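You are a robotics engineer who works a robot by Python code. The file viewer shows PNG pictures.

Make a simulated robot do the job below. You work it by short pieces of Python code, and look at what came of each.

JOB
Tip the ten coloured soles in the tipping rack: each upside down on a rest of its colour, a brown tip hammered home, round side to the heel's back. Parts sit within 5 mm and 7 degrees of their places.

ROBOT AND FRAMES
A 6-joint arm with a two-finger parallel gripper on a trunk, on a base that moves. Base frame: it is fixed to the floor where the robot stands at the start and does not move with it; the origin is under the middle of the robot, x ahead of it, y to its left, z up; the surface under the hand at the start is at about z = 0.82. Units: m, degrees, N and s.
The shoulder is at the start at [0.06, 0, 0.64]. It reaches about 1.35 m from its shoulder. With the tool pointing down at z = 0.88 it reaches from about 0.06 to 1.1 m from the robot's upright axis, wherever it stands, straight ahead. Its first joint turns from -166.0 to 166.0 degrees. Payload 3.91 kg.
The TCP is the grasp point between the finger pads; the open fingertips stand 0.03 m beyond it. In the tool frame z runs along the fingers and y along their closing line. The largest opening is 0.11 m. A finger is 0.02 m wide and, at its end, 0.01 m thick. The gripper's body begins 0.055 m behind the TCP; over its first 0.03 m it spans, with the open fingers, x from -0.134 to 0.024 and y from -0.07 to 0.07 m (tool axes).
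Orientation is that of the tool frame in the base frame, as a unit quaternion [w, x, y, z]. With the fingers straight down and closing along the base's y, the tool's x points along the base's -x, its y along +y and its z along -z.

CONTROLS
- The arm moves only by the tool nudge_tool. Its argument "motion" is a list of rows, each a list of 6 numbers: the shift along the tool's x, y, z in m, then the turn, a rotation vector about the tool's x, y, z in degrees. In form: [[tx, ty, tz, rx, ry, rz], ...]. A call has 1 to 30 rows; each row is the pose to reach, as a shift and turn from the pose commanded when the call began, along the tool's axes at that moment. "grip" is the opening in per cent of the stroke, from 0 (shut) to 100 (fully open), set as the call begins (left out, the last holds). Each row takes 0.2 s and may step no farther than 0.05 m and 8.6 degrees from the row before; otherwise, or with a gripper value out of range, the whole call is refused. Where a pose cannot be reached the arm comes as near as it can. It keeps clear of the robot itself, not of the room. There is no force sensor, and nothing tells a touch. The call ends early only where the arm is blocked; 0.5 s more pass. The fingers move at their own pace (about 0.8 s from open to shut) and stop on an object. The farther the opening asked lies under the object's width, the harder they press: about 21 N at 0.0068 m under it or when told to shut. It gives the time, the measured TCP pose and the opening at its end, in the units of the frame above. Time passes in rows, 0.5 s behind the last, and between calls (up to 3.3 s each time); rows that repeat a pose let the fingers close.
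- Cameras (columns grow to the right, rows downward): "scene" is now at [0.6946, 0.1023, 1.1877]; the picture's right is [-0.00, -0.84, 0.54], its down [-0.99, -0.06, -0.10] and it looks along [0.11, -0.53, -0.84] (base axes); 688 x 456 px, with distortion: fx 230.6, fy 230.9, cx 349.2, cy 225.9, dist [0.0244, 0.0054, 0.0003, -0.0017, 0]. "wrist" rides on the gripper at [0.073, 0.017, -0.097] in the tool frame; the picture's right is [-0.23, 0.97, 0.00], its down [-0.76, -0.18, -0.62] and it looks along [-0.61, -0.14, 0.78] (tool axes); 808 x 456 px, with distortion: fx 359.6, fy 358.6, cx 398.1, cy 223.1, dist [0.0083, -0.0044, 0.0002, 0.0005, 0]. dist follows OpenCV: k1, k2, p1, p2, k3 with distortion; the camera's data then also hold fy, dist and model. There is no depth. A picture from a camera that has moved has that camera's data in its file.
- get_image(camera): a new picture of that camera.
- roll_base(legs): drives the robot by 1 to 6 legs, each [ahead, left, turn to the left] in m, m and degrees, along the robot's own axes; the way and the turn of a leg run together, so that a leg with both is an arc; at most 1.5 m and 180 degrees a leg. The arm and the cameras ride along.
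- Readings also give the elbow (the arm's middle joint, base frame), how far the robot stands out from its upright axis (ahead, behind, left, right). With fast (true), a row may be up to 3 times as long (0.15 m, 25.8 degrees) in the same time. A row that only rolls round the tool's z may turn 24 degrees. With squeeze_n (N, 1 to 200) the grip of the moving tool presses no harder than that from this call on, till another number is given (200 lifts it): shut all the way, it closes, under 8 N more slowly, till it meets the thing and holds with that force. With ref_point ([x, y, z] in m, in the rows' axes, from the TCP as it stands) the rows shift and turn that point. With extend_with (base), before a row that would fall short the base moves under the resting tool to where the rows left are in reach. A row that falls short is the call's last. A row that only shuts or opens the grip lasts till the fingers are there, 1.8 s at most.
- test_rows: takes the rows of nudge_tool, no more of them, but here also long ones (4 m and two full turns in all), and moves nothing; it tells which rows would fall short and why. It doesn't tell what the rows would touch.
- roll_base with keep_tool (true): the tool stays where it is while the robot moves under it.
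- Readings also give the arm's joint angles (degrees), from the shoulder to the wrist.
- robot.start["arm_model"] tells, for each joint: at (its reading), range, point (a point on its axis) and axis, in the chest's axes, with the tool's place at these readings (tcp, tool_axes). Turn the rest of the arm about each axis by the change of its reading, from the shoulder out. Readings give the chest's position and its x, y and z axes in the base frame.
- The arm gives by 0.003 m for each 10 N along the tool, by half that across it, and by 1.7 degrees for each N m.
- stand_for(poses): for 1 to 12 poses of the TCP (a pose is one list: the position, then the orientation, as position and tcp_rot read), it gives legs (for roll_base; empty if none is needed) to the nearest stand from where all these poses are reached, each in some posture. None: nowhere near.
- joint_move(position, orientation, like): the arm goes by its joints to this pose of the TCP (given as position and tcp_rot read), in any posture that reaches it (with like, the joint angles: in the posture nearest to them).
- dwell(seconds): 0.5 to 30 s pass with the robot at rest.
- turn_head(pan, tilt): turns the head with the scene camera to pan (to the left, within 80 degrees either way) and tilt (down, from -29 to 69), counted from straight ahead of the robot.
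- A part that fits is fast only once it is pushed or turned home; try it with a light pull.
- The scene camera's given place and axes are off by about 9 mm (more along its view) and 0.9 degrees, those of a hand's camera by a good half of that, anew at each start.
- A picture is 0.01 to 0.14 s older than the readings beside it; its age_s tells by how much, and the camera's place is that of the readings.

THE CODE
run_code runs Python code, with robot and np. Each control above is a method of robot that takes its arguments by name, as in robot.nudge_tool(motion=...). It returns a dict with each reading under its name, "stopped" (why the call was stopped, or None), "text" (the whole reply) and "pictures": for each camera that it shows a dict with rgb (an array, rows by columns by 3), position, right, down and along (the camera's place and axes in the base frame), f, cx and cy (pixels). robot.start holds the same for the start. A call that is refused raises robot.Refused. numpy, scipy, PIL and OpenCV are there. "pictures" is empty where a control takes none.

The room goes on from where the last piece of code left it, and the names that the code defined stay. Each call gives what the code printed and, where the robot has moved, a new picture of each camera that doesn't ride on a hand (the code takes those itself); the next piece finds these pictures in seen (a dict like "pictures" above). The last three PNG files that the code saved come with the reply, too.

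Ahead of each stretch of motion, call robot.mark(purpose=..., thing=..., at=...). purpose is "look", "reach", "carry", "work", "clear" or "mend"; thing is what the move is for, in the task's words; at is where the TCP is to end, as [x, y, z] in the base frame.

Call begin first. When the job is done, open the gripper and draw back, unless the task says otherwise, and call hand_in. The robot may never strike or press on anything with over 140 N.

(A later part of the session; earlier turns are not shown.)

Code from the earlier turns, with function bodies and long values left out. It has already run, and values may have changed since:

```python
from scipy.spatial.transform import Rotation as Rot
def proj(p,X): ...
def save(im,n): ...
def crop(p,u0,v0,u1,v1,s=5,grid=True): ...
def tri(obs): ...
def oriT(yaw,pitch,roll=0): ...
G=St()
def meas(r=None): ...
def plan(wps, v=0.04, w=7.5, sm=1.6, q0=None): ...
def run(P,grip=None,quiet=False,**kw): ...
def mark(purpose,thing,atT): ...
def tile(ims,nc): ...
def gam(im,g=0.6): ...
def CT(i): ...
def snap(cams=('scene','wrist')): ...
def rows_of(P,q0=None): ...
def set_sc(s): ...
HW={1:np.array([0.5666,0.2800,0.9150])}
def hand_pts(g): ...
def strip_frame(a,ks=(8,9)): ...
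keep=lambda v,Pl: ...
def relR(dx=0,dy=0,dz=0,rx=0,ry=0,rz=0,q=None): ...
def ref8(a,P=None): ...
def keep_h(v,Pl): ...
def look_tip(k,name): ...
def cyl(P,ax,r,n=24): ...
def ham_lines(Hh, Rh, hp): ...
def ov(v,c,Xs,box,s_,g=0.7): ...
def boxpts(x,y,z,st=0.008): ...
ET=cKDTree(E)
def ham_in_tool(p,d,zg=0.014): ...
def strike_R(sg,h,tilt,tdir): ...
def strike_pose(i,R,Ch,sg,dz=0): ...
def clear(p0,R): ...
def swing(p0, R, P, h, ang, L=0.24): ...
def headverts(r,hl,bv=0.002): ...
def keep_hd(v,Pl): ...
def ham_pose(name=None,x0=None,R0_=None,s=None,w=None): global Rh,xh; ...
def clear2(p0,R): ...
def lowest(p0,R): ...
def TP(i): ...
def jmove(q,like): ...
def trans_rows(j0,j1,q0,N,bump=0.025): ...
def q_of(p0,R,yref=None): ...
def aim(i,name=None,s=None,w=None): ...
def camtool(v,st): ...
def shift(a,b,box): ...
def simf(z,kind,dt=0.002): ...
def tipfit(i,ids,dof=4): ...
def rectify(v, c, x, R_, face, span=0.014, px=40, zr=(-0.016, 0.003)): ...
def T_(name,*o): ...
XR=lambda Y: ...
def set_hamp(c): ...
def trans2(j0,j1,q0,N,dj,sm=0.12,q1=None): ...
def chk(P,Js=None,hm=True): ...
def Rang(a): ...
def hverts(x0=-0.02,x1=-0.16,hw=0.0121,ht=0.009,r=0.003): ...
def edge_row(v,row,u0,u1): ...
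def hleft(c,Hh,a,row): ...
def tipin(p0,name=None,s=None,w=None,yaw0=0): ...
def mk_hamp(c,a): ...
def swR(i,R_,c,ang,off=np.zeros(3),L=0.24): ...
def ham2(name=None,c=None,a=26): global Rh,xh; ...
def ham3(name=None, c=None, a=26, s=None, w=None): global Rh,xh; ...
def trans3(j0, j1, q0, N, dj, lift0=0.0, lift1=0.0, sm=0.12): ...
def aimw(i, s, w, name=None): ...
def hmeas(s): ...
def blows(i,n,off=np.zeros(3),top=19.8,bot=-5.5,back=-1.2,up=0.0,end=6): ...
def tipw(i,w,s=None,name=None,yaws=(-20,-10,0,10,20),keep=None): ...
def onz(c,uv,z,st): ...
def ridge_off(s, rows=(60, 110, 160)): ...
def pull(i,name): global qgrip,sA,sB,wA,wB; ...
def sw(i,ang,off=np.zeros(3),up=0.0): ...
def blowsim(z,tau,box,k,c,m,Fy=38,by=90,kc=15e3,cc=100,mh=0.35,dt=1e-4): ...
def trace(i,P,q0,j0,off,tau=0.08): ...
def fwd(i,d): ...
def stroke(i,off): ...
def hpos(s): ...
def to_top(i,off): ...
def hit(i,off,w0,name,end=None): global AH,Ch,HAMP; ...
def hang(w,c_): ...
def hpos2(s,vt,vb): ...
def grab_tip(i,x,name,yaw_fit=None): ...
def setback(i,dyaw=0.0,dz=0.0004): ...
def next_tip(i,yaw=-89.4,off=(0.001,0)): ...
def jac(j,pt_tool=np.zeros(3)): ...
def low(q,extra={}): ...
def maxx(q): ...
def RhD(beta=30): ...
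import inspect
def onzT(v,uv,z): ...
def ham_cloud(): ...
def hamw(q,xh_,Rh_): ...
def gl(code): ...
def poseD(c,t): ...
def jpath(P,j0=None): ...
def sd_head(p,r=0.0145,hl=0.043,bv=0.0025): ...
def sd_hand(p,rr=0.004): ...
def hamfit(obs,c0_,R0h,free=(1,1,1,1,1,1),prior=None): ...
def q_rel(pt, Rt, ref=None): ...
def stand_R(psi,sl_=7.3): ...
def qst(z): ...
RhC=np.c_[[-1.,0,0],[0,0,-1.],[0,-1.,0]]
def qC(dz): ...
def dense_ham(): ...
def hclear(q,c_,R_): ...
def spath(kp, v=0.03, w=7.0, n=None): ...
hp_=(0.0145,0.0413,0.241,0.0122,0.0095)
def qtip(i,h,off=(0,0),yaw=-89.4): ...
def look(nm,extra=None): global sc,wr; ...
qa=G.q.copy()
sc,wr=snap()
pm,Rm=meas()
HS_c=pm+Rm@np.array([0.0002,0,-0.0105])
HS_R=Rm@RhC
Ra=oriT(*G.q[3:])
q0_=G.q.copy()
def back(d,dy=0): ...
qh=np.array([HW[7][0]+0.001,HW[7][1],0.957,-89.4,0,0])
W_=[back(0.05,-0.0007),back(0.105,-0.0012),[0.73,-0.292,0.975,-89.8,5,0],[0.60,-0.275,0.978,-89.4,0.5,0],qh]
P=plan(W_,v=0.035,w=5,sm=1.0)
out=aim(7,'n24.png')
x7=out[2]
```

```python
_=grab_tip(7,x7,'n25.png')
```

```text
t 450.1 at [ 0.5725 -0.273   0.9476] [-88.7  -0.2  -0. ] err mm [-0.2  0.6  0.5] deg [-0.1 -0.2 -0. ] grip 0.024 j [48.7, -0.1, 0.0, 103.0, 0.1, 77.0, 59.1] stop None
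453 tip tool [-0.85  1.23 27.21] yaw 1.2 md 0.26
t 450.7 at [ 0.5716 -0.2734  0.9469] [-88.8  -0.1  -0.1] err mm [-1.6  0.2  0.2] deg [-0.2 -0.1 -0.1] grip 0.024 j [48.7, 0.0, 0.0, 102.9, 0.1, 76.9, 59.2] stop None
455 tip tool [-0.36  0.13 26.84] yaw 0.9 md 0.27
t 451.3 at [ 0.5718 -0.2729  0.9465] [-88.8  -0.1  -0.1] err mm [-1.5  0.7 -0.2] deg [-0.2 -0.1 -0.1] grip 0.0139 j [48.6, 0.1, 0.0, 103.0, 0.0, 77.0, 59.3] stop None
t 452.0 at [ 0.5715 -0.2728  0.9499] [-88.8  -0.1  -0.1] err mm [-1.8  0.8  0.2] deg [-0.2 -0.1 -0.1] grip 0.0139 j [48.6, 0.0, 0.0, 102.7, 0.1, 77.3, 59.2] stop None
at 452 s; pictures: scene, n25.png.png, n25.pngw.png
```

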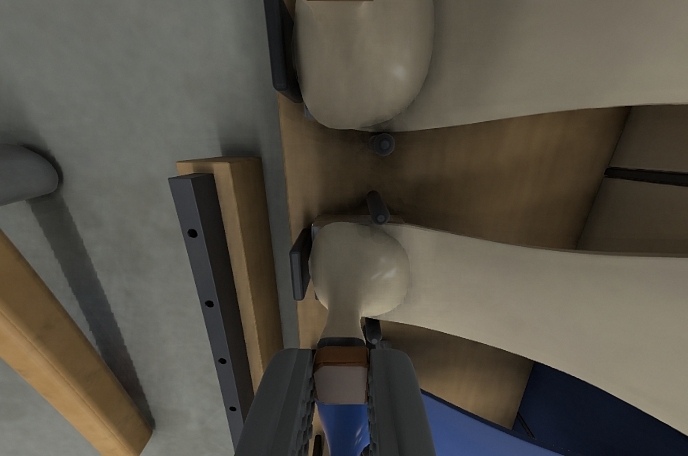

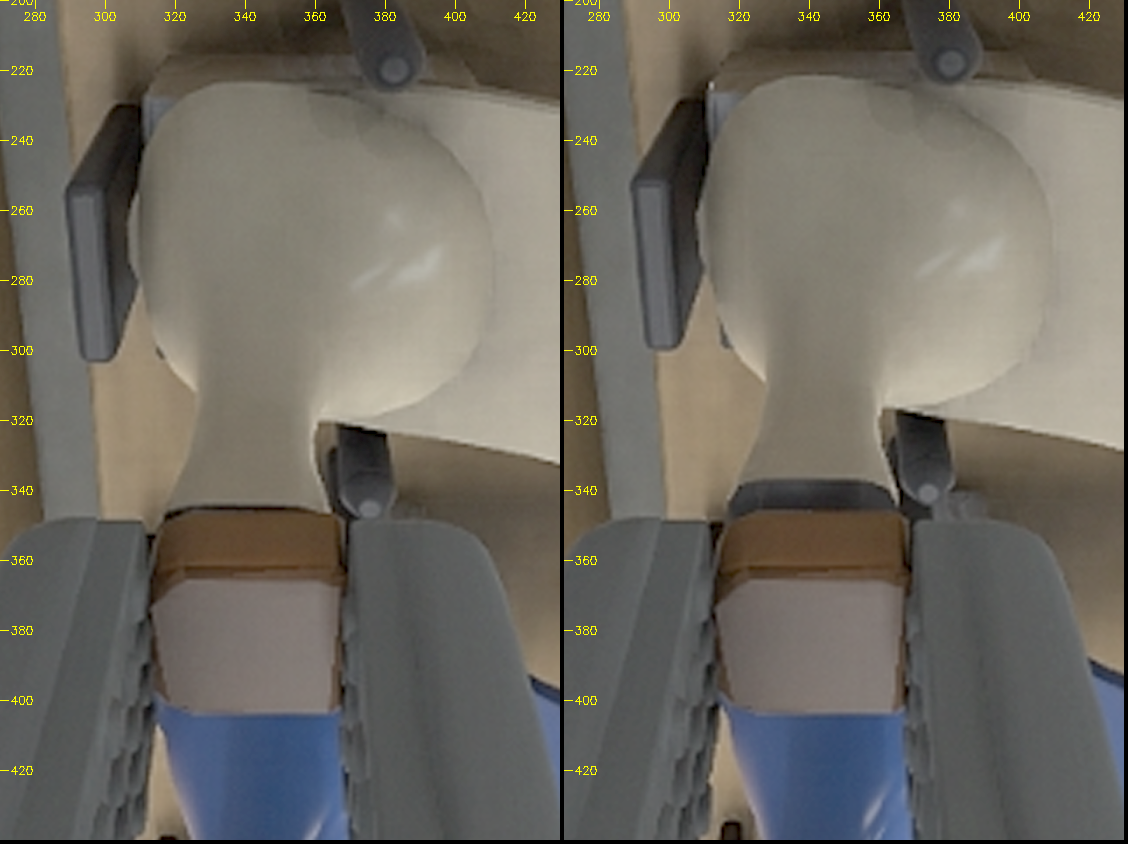

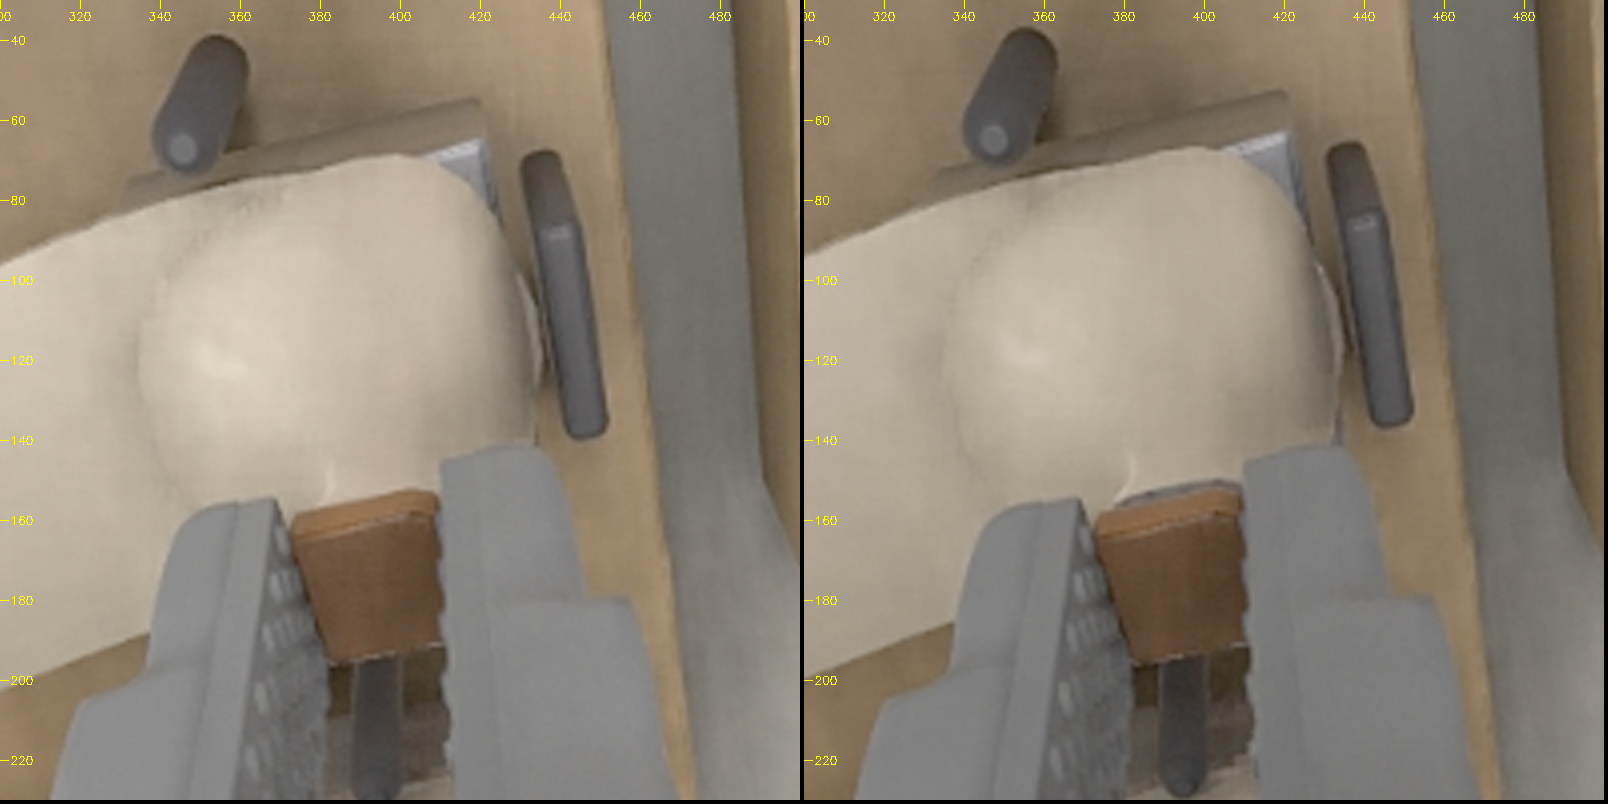

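```python
mark('work','tip 7',G.q[:3])
scA=sc=snap(('scene',))[0]
run([G.q],grip=0.022)
sc,wr=snap(); set_sc(sc)
save(tile([gam(crop(scA,290,300,400,420,7),0.6),gam(crop(sc,290,300,400,420,7),0.6)],2),'n26.png')
```

```text
t 452.6 at [ 0.5731 -0.2735  0.9516] [-88.8  -0.1  -0.2] err mm [-0.2  0.1  1.9] deg [-0.2 -0.1 -0.2] grip 0.0221 j [48.7, 0.1, 0.0, 102.6, 0.0, 77.4, 59.2] stop None
at 453 s; pictures: scene, n26.png
```

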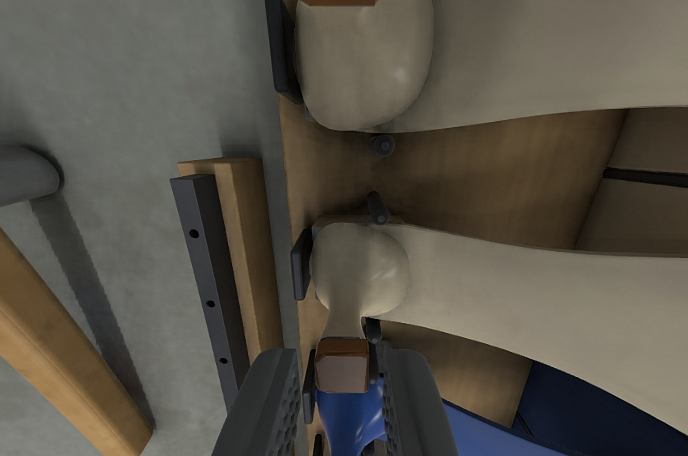

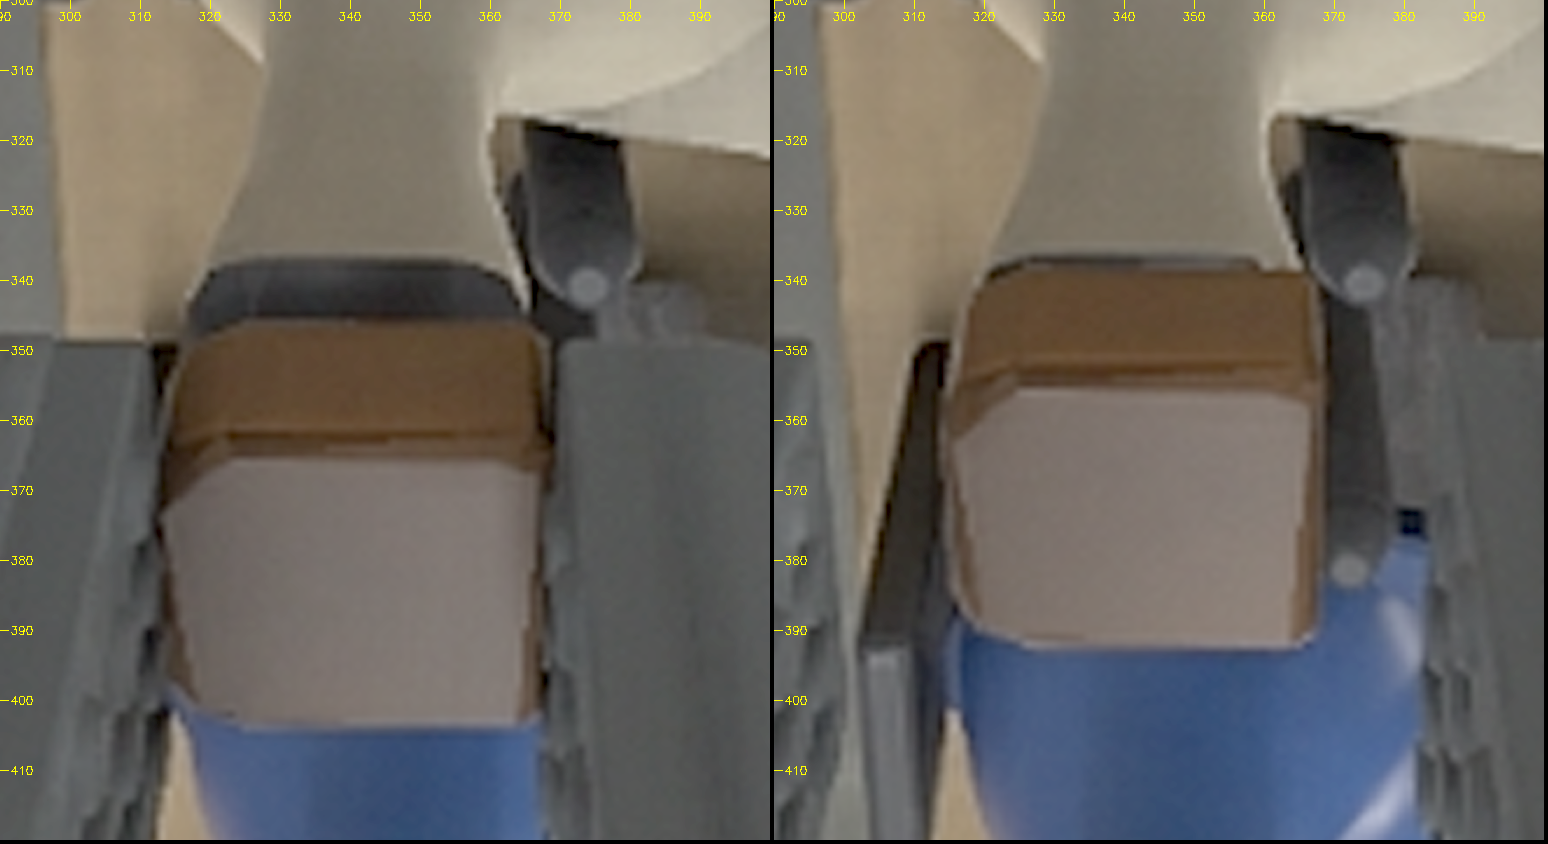

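```python
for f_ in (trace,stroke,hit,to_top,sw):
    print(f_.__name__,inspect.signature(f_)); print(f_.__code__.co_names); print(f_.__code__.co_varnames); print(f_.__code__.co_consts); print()
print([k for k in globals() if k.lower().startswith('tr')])
print(G.last['text'])
print(len(G.log), G.log[-1] if hasattr(G,'log') else '')
```

```text
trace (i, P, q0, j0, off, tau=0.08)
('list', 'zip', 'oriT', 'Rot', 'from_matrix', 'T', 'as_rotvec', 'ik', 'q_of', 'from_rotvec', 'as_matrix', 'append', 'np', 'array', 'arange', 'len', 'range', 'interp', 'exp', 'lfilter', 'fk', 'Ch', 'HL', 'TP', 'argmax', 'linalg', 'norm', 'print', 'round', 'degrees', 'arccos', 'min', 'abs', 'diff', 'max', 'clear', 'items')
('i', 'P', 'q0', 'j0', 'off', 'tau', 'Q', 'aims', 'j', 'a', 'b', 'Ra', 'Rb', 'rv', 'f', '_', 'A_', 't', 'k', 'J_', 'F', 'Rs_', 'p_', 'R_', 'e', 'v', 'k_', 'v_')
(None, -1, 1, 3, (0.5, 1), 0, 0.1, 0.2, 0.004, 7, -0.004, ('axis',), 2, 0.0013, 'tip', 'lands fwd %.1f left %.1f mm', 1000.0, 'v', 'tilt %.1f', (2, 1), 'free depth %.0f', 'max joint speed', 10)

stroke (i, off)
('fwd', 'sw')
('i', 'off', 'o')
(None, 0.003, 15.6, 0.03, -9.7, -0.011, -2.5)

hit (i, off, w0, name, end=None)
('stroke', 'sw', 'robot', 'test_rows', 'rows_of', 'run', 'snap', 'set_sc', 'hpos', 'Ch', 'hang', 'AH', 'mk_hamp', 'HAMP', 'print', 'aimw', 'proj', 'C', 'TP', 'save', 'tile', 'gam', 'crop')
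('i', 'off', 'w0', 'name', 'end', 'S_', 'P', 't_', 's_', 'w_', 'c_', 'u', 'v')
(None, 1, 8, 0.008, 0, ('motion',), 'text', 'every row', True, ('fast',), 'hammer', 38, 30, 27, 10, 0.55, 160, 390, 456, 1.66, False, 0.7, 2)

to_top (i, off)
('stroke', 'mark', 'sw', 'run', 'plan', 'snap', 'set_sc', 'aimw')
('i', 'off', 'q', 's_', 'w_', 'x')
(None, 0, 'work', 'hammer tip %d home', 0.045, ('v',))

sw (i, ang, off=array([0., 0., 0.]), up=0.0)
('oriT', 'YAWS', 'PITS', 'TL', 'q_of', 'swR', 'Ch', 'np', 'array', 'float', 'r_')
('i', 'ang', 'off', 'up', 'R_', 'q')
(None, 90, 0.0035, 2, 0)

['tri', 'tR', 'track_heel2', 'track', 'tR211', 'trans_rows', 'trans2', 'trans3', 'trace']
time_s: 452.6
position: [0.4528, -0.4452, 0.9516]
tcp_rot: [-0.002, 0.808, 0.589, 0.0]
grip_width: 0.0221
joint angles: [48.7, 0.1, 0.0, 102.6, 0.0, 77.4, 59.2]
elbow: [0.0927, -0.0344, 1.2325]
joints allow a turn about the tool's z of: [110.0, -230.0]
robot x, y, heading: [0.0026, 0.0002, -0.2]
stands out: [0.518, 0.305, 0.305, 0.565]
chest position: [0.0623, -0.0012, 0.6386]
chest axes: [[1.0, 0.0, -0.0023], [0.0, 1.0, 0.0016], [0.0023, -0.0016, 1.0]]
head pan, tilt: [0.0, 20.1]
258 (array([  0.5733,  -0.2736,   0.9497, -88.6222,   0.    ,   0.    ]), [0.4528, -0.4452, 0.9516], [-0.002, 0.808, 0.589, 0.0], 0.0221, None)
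at 453 s; pictures: none, as the robot has not moved
```

```python
RC=stand_R(-0.1)@RhC.T
HS_c=np.array([0.7585,-0.3075,0.8615])
qh=qC(0.085)
mark('reach','hammer',qC(0.032)[:3])
W_=[[0.577,-0.274,0.968,-89,0,0],[0.62,-0.278,0.982,-89.3,1.5,0],[0.73,-0.293,0.972,-89.8,6.5,0],qh]
P=plan(W_,v=0.035,w=5,sm=1.2)
print([(min(hclear(q,HS_c,HS_R).values()),round(1e3*min(clear(q[:3],oriT(*q[3:])).values()))) for q in P])
run(np.r_[P,[qh]],grip=0.044)
def top_fit(nm,cP=None,RP=None):
    global sc,wr
    sc,wr=snap(); set_sc(sc); pm,Rm=meas()
    if cP is None: cP,RP=Rm.T@(HS_c-pm),Rm.T@HS_R
    cs,cw=CT(sc),CT(wr); t=cP+RP[:,1]*0.0413
    us,uw=proj(cs,t),proj(cw,t); print('pred top',np.round(t,4),us,uw)
    ring=t+0.012*np.c_[np.cos(np.linspace(0,6.283,40)),np.sin(np.linspace(0,6.283,40)),np.zeros(40)]
    L=ham_lines(cP,RP,hp_)
    save(tile([ov(wr,cw,[ring]+L[2:],(int(uw[0])-80,0,int(uw[0])+80,220),4),ov(sc,cs,[ring]+L[2:],(int(us[0])-100,int(min(us[1]+80,456))-220,int(us[0])+100,int(min(us[1]+80,456))),4)],2),nm)
    return cP,RP
cP,RP=top_fit('n27.png')
```

```text
[(142, 10), (124, 25), (98, 37), (70, 60), (47, 72), (37, 82), (20, 90), (12, 94)]
t 454.6 at [ 0.7567 -0.2965  0.9476] [-89.9   6.8  -0.1] err mm [-1.8  0.2  1.8] deg [-0.  -0.5 -0.1] grip 0.044 j [41.7, 15.8, 0.0, 83.4, -6.5, 77.9, 68.5] stop None
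pred top [-0.0006  0.0019  0.0455] [338.4094 329.7138] [399.8649 153.13  ]
at 455 s; pictures: scene, n27.png
```

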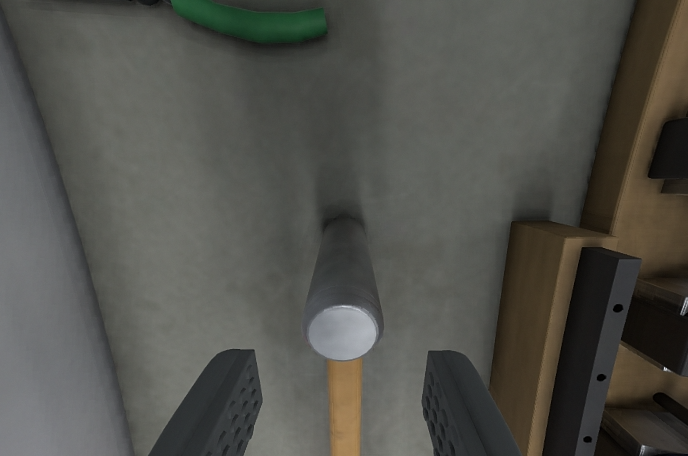

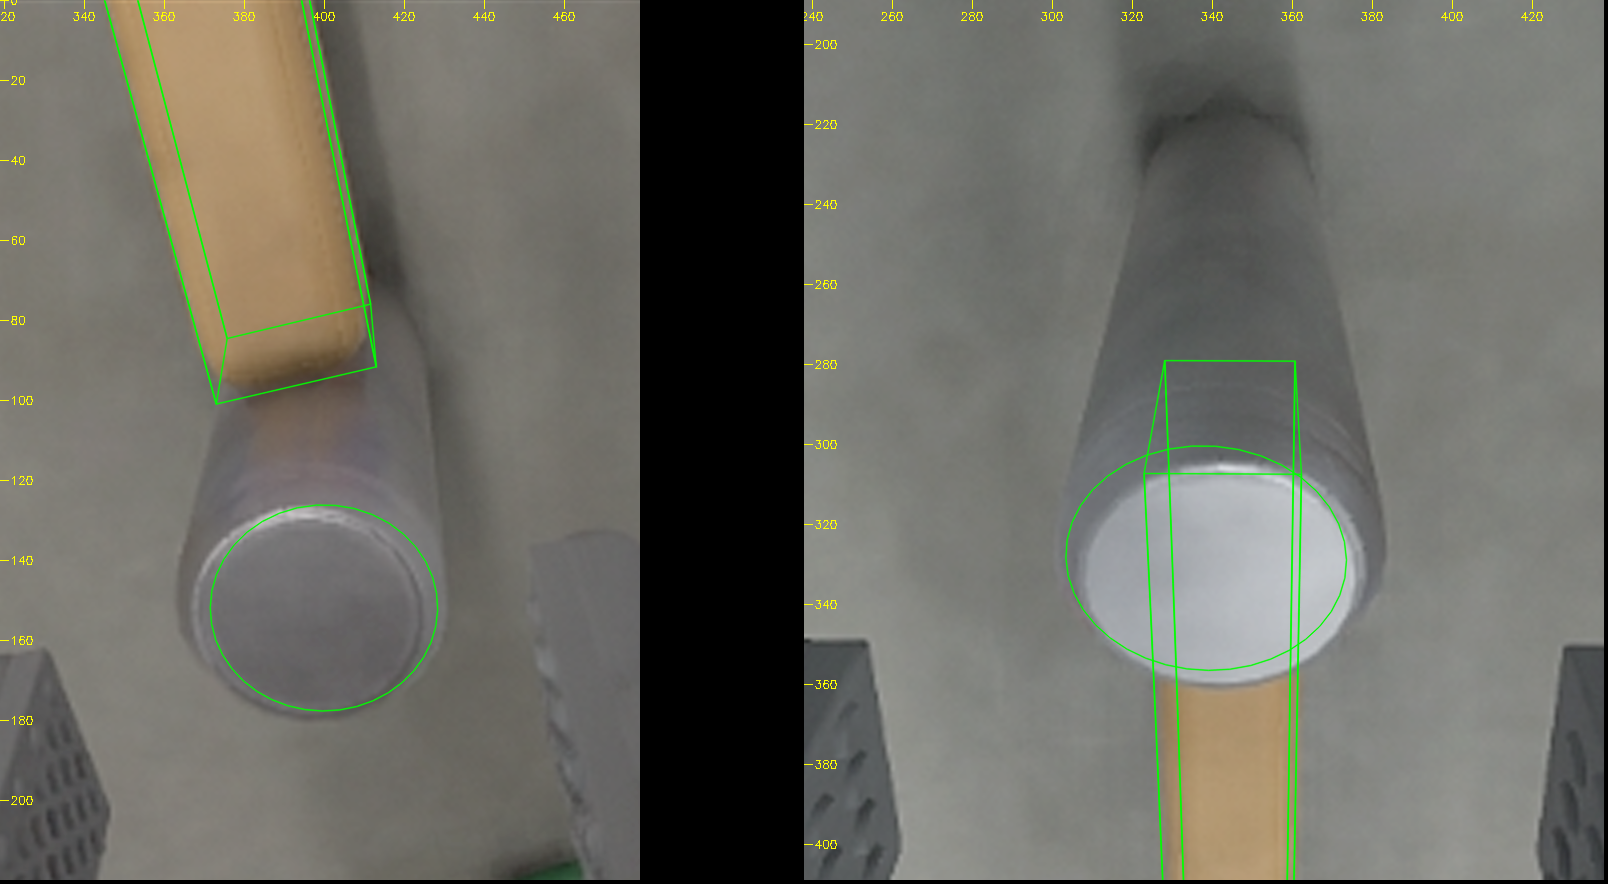

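```python
t_,e_=tri([(CT(sc),(342.5,333)),(CT(wr),(396,153))]); print(t_,e_)
pm,Rm=meas()
TOPZ=-0.009
pt=pm+Rm@t_-RC@np.array([0,0,TOPZ])
qg=q_of(pt,RC); qg[:3]+=[0.0008,0,-0.0005]
print(qg)
P=plan([qg],v=0.022)
run(np.r_[P,[qg]])
sc,wr=snap(); set_sc(sc)
cC=np.array([0,0,TOPZ+0.0413])
def show_in(nm,c_=None,R_=None):
    c_=cC if c_ is None else c_; R_=RhC if R_ is None else R_
    L=ham_lines(c_,R_,hp_)
    save(tile([ov(wr,CT(wr),L,(250,0,550,300),2.8),ov(sc,CT(sc),L,(220,190,470,456),3.2)],2),nm)
show_in('n28.png')
```

```text
[0.0001 0.0004 0.0448] [array([0.1, 0. ]), array([ 0.1, -0. ])]
[  0.7578  -0.3029   0.8936 -89.9      7.3      0.    ]
t 455.9 at [ 0.7564 -0.3035  0.8953] [-89.9   6.9   0. ] err mm [-1.4 -0.6  1.7] deg [-0.  -0.4  0. ] grip 0.044 j [42.1, 16.7, 0.0, 87.8, -6.6, 72.6, 68.7] stop None
at 456 s; pictures: scene, n28.png
```

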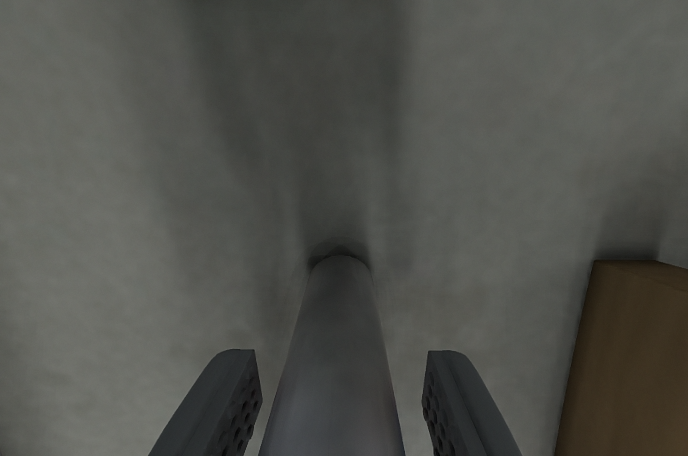

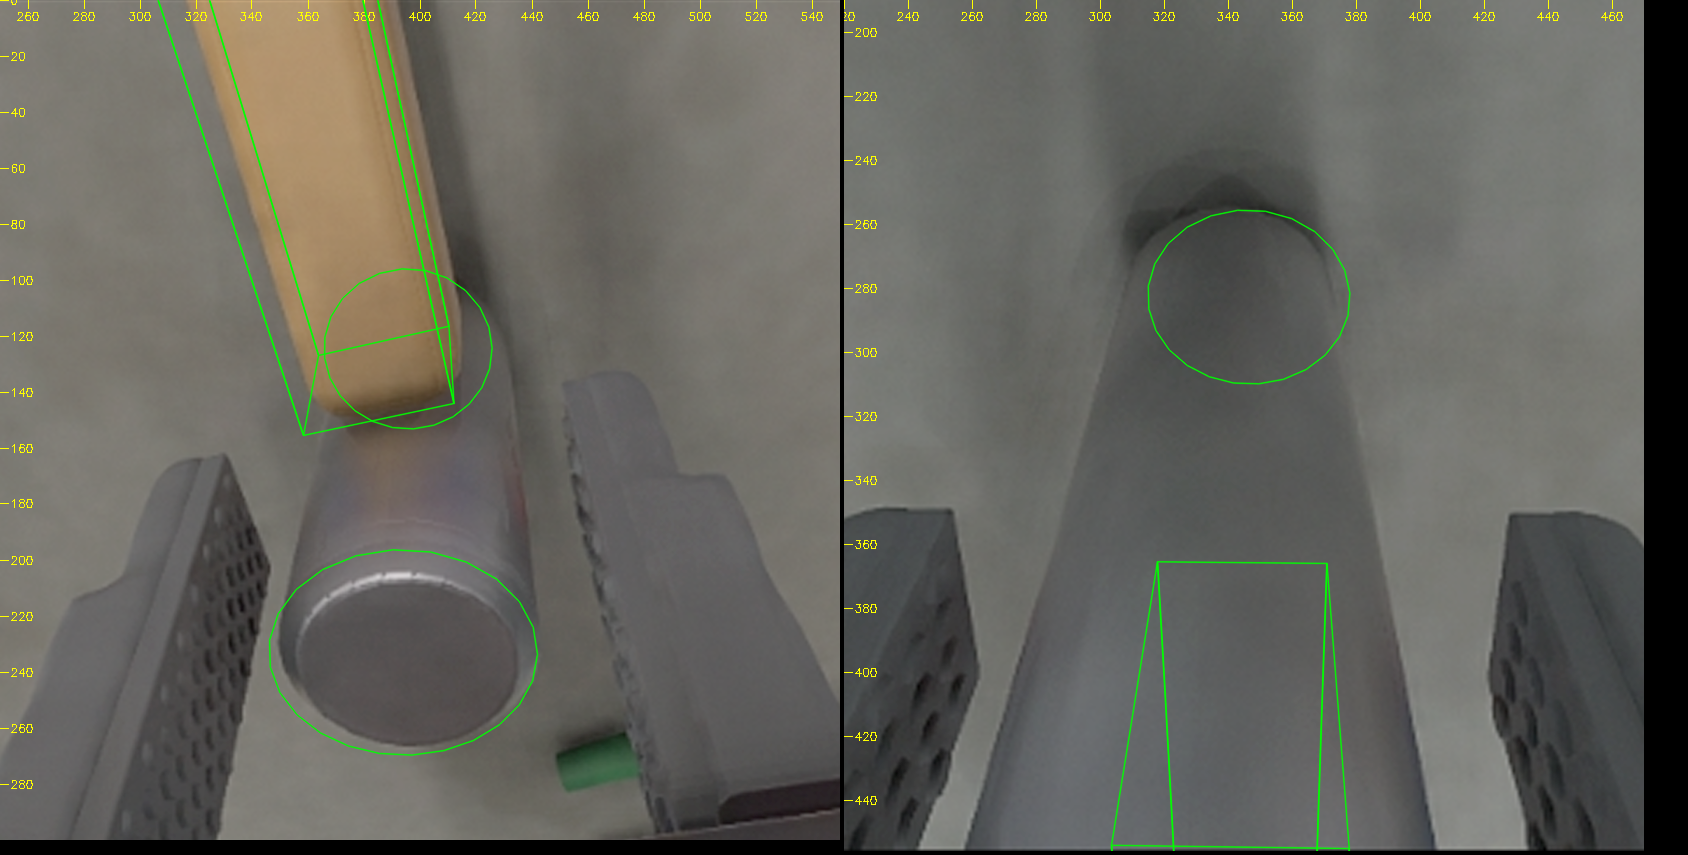

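```python
run([G.q]*3,grip=0)
FZ=0.0745; cC=np.array([0,0,FZ-0.0413])
qh=qtip(8,0.03,(0.0008,0))
mark('carry','hammer',qh[:3])
qa=G.q.copy(); qa[2]+=0.025; qa[0]-=0.003; qa[4]=6
W_=[qa,[0.72,-0.32,0.99,-89.7,3,0],[0.63,-0.35,1.035,-89.4,0.5,0],qh]
P=plan(W_,v=0.035,w=5)
print([round(1e3*ET.query(hamw(q,cC,RhC))[0].min()) for q in P])
run(np.r_[P,[qh]])
sc,wr=snap(); set_sc(sc)
show_in('n29.png')
```

```text
t 456.8 at [ 0.7566 -0.3031  0.8955] [-90.1   6.8  -0.1] err mm [-1.2 -0.2  1.9] deg [-0.2 -0.5 -0.1] grip 0.0289 j [42.1, 16.7, 0.0, 87.7, -6.6, 72.7, 68.7] stop None
[97, 90, 77, 68, 62, 64, 54, 37, 30, 28]
t 459.3 at [ 0.5747 -0.3646  1.0261] [-89.2  -0.1   0.1] err mm [-0.8  0.2  1.1] deg [ 0.2 -0.1  0.1] grip 0.0289 j [55.7, 4.4, 0.0, 89.8, 0.1, 85.6, 52.6] stop None
at 459 s; pictures: scene, n29.png
```

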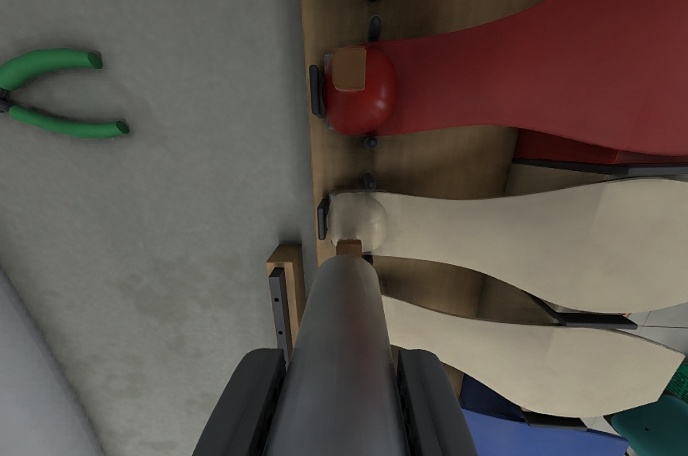

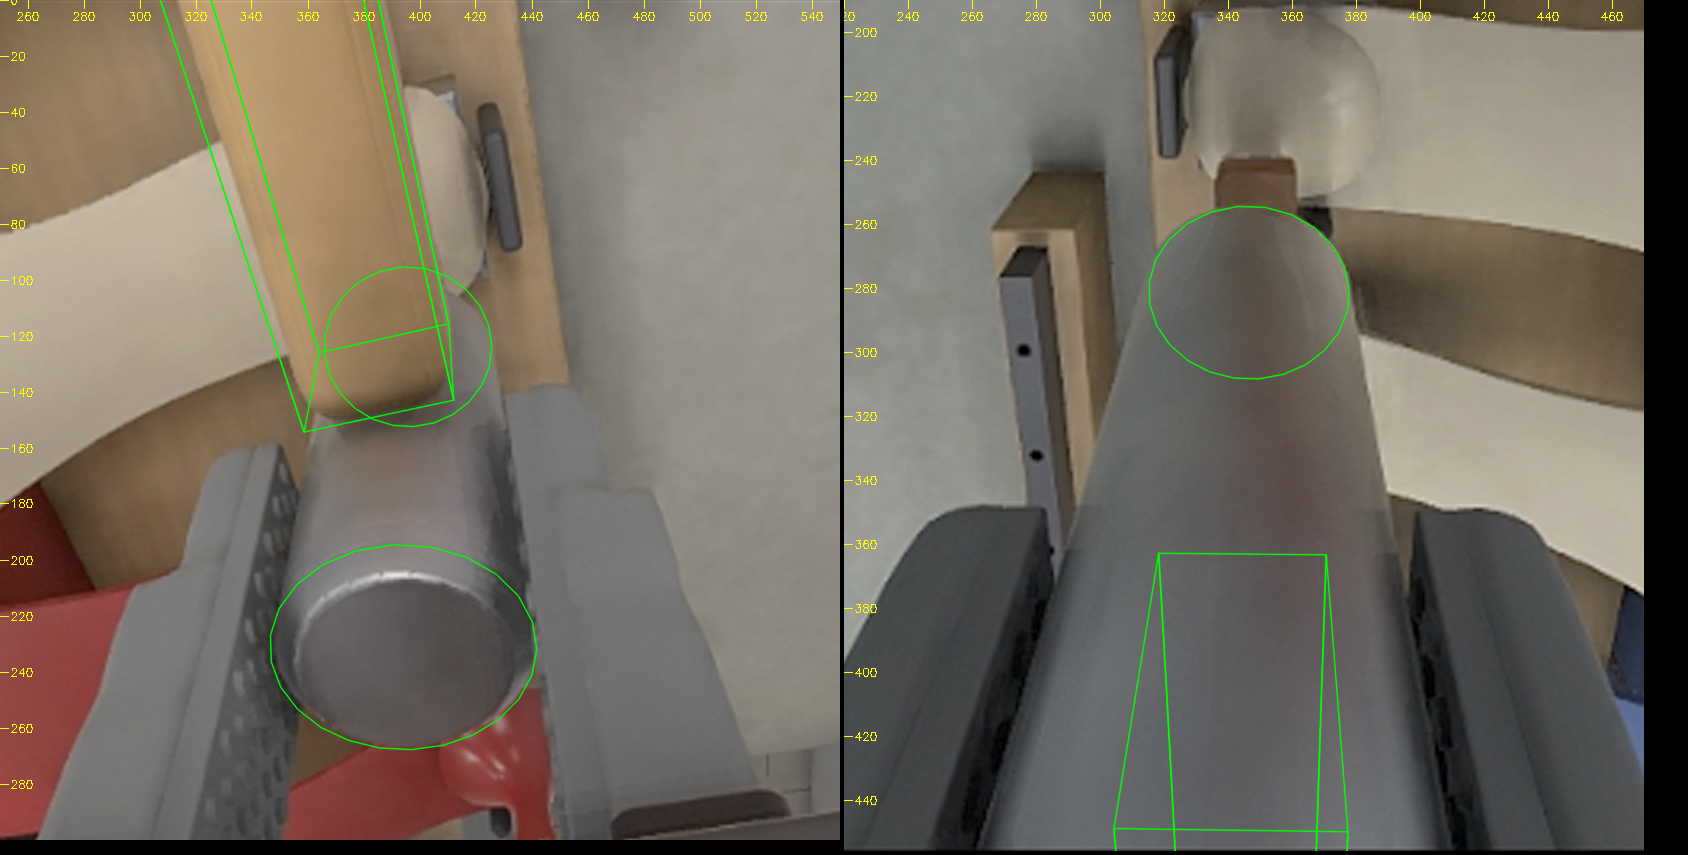

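```python
def sim1(hs,h0,tau=0.08,order=1,dt=0.001):
    tt=np.arange(0,0.2*len(hs)+0.6,dt); u=np.interp(tt,0.2*np.arange(len(hs)+1),np.r_[h0,hs])
    y=u.copy()
    for _ in range(order):
        a=np.exp(-dt/tau); z=np.empty_like(y); s_=h0
        for k in range(len(y)): s_=a*s_+(1-a)*y[k]; z[k]=s_
        y=z
    v=np.gradient(y,dt); k=np.argmax(y<0)
    return round(-y.min()*1e3,1), round(-v[k],2) if y.min()<0 else 0
for tau,od in ((0.04,1),(0.08,1),(0.05,2),(0.08,2),(0.06,3)): print(tau,od,sim1([0.095,0.095,-0.054,0.095],0.03,tau,od))
sc0,wr0=sc,wr
o_=(0.0008,0)
P=np.array([qtip(8,h,o_) for h in (0.095,0.095,-0.054,0.095)])
print(robot.test_rows(motion=rows_of(P))['text'][:200])
mark('work','hammer tip 8 home',qtip(8,0,o_)[:3])
run(P,fast=True)
sc,wr=snap(); set_sc(sc)
show_in('n30.png')
```

```text
0.04 1 (np.float64(33.4), np.float64(0.73))
0.08 1 (np.float64(15.3), np.float64(0.66))
0.05 2 (np.float64(15.8), np.float64(0.56))
0.08 2 (np.float64(-2.4), 0)
0.06 3 (np.float64(-1.0), 0)
every row is in reach
t 460.8 at [ 0.5698 -0.3679  1.0916] [-89.2  -0.1   0.1] err mm [-5.7 -3.2  1.6] deg [ 0.2 -0.1  0.1] grip 0.0289 j [56.2, 4.7, 0.0, 82.6, 0.1, 92.6, 52.1] stop None
at 461 s; pictures: scene, n30.png
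```

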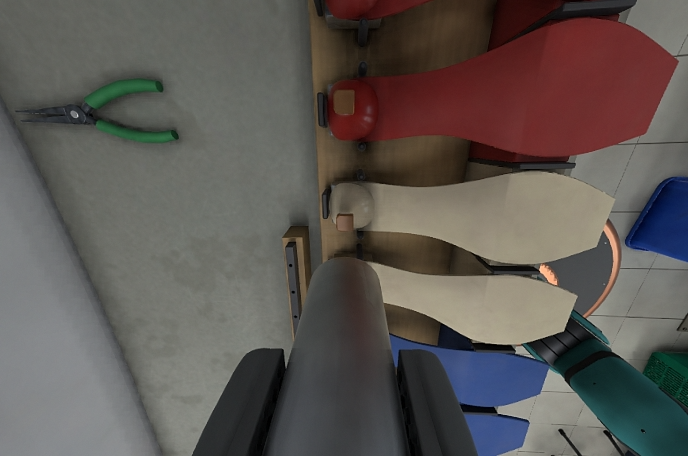

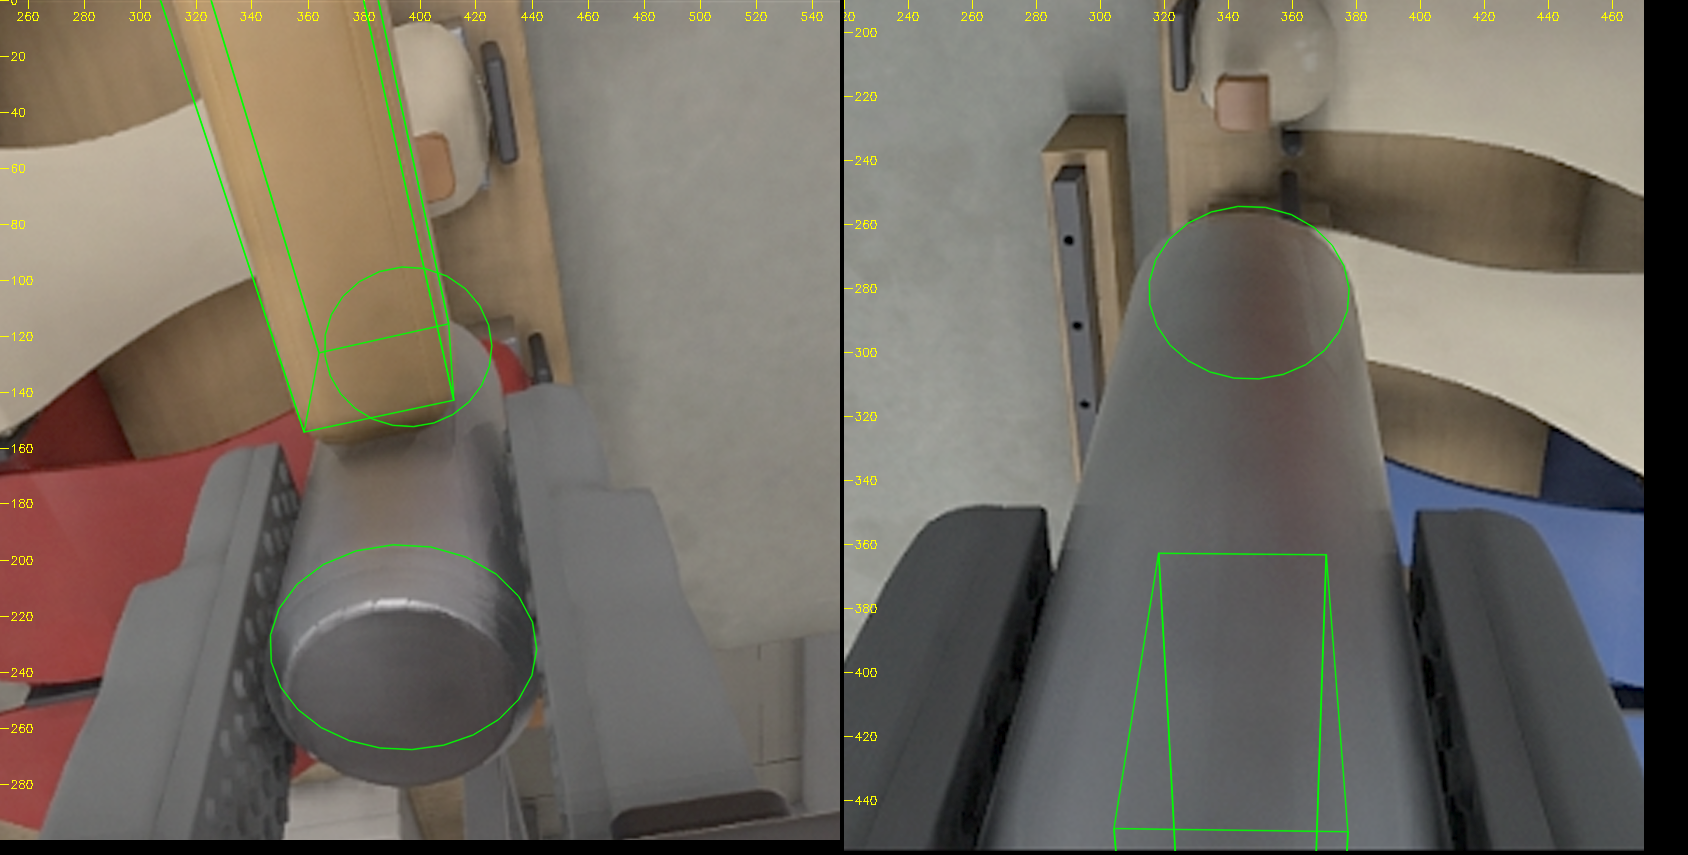

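```python
r_=robot.get_image(camera='scene'); print(r_['text'][:200])
def inhand(sc_,wr_,c0_,t0=0.0,verbose=True):
    cs,cw=CT(sc_),CT(wr_)
    def pose(x):
        R_=Rot.from_rotvec([0,np.radians(x[2]),0]).as_matrix()@RhC
        return np.array([x[0]*1e-3,0,x[1]*1e-3]),R_
    a=np.linspace(0,2*np.pi,90)
    ringt=np.c_[0.0122*np.cos(a),np.full(90,0.0413),0.0122*np.sin(a)]
    ringb=np.r_[np.c_[0.012*np.cos(a),np.full(90,-0.0413),0.012*np.sin(a)],np.c_[0.0145*np.cos(a),np.full(90,-0.0388),0.0145*np.sin(a)]]
    def pred(x):
        c,R_=pose(x); u=proj(cw,c+ringt@R_.T); b=proj(cs,c+ringb@R_.T)
        h=proj(cw,c+np.array([[-0.0165,0.0112,0.0]])@R_.T)[0]
        return u[u[:,1].argmin()],u[u[:,1].argmax()],b[b[:,1].argmin()],h
    return pred,pose
pred,pose=inhand(sc,wr,cC)
for x in ([0,33.2,0],[0,28.2,0],[1,33.2,0],[0,33.2,1]): print(x,np.round(pred(x),1).tolist())
def prof(v,u,v0,v1): 
    g=v['rgb'].astype(float)[v0:v1,u-3:u+4].mean(1); return g
import matplotlib
```

```text
taken
[0, 33.2, 0] [[394.3, 201.1], [394.8, 262.6], [346.0, 256.9], [383.5, 142.0]]
[0, 28.2, 0] [[394.2, 211.5], [394.6, 273.7], [345.6, 262.5], [383.0, 148.6]]
[1, 33.2, 0] [[393.5, 198.2], [394.0, 260.4], [346.0, 258.9], [382.8, 139.4]]
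[0, 33.2, 1] [[394.9, 203.5], [395.3, 263.7], [346.0, 258.0], [383.6, 142.9]]
Traceback (most recent call last):
  File "code295", line 19, in <module>
    import matplotlib
ModuleNotFoundError: No module named 'matplotlib'
at 461 s; pictures: none, as the robot has not moved
```

```python
s2,w2=snap()
print(np.round(wr['position'],4),np.round(w2['position'],4), wr['age_s'],w2['age_s'])
print(np.round(wr0['position'],4))
j0=np.array([55.7,4.4,0,89.8,0.1,85.6,52.6])
Jt=jpath([qtip(8,h,o_) for h in (0.095,0.02,-0.054)],j0); print(np.round(Jt,2))
for i in range(1,11): print(i,np.round(jpath([qtip(i,h) for h in (0.095,-0.054)],j0),1).tolist())
save(tile([gam(crop(sc,300,170,400,270,7),0.7),gam(crop(s2,300,170,400,270,7),0.7)],2),'n31.png')
```

```text
[ 0.5865 -0.2969  1.1903] [ 0.5865 -0.2969  1.1903] 0.043 0.043
[ 0.5903 -0.294   1.1237]
[[55.57  5.26  0.   82.32  0.   92.41 52.83]
 [55.57  4.83  0.   90.67  0.   84.49 52.83]
 [55.57  5.4   0.   97.76  0.   76.84 52.83]]
1 [[-8.1, -1.9, 0.0, 90.4, 0.0, 91.6, 116.5], [-8.1, -1.6, 0.0, 105.6, 0.0, 76.0, 116.5]]
2 [[0.9, -5.4, -0.0, 93.9, 0.0, 91.5, 107.5], [0.9, -5.0, -0.0, 109.1, 0.0, 75.9, 107.5]]
3 [[10.5, -7.2, -0.0, 95.6, 0.0, 91.6, 97.9], [10.5, -6.9, -0.0, 110.9, 0.0, 76.0, 97.9]]
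4 [[20.9, -7.5, -0.0, 95.9, 0.0, 91.6, 87.5], [20.9, -7.2, 0.0, 111.2, 0.0, 76.0, 87.5]]
5 [[30.8, -6.5, 0.0, 95.0, 0.0, 91.6, 77.6], [30.8, -6.2, 0.0, 110.2, 0.0, 75.9, 77.6]]
6 [[40.2, -3.8, 0.0, 92.3, 0.0, 91.5, 68.2], [40.2, -3.4, 0.0, 107.5, 0.0, 75.9, 68.2]]
7 [[48.5, 0.1, 0.0, 88.2, 0.0, 91.7, 59.9], [48.5, 0.4, -0.0, 103.5, 0.0, 76.1, 59.9]]
8 [[55.6, 5.2, 0.0, 82.4, 0.0, 92.4, 52.8], [55.6, 5.3, 0.0, 97.8, 0.0, 76.8, 52.8]]
9 [[61.6, 11.2, 0.0, 75.0, 0.0, 93.8, 46.8], [61.6, 11.0, 0.0, 90.8, 0.0, 78.2, 46.8]]
10 [[66.5, 18.4, 0.0, 65.2, 0.0, 96.4, 41.9], [66.5, 17.4, -0.0, 82.1, 0.0, 80.4, 41.9]]
at 461 s; pictures: n31.png
```

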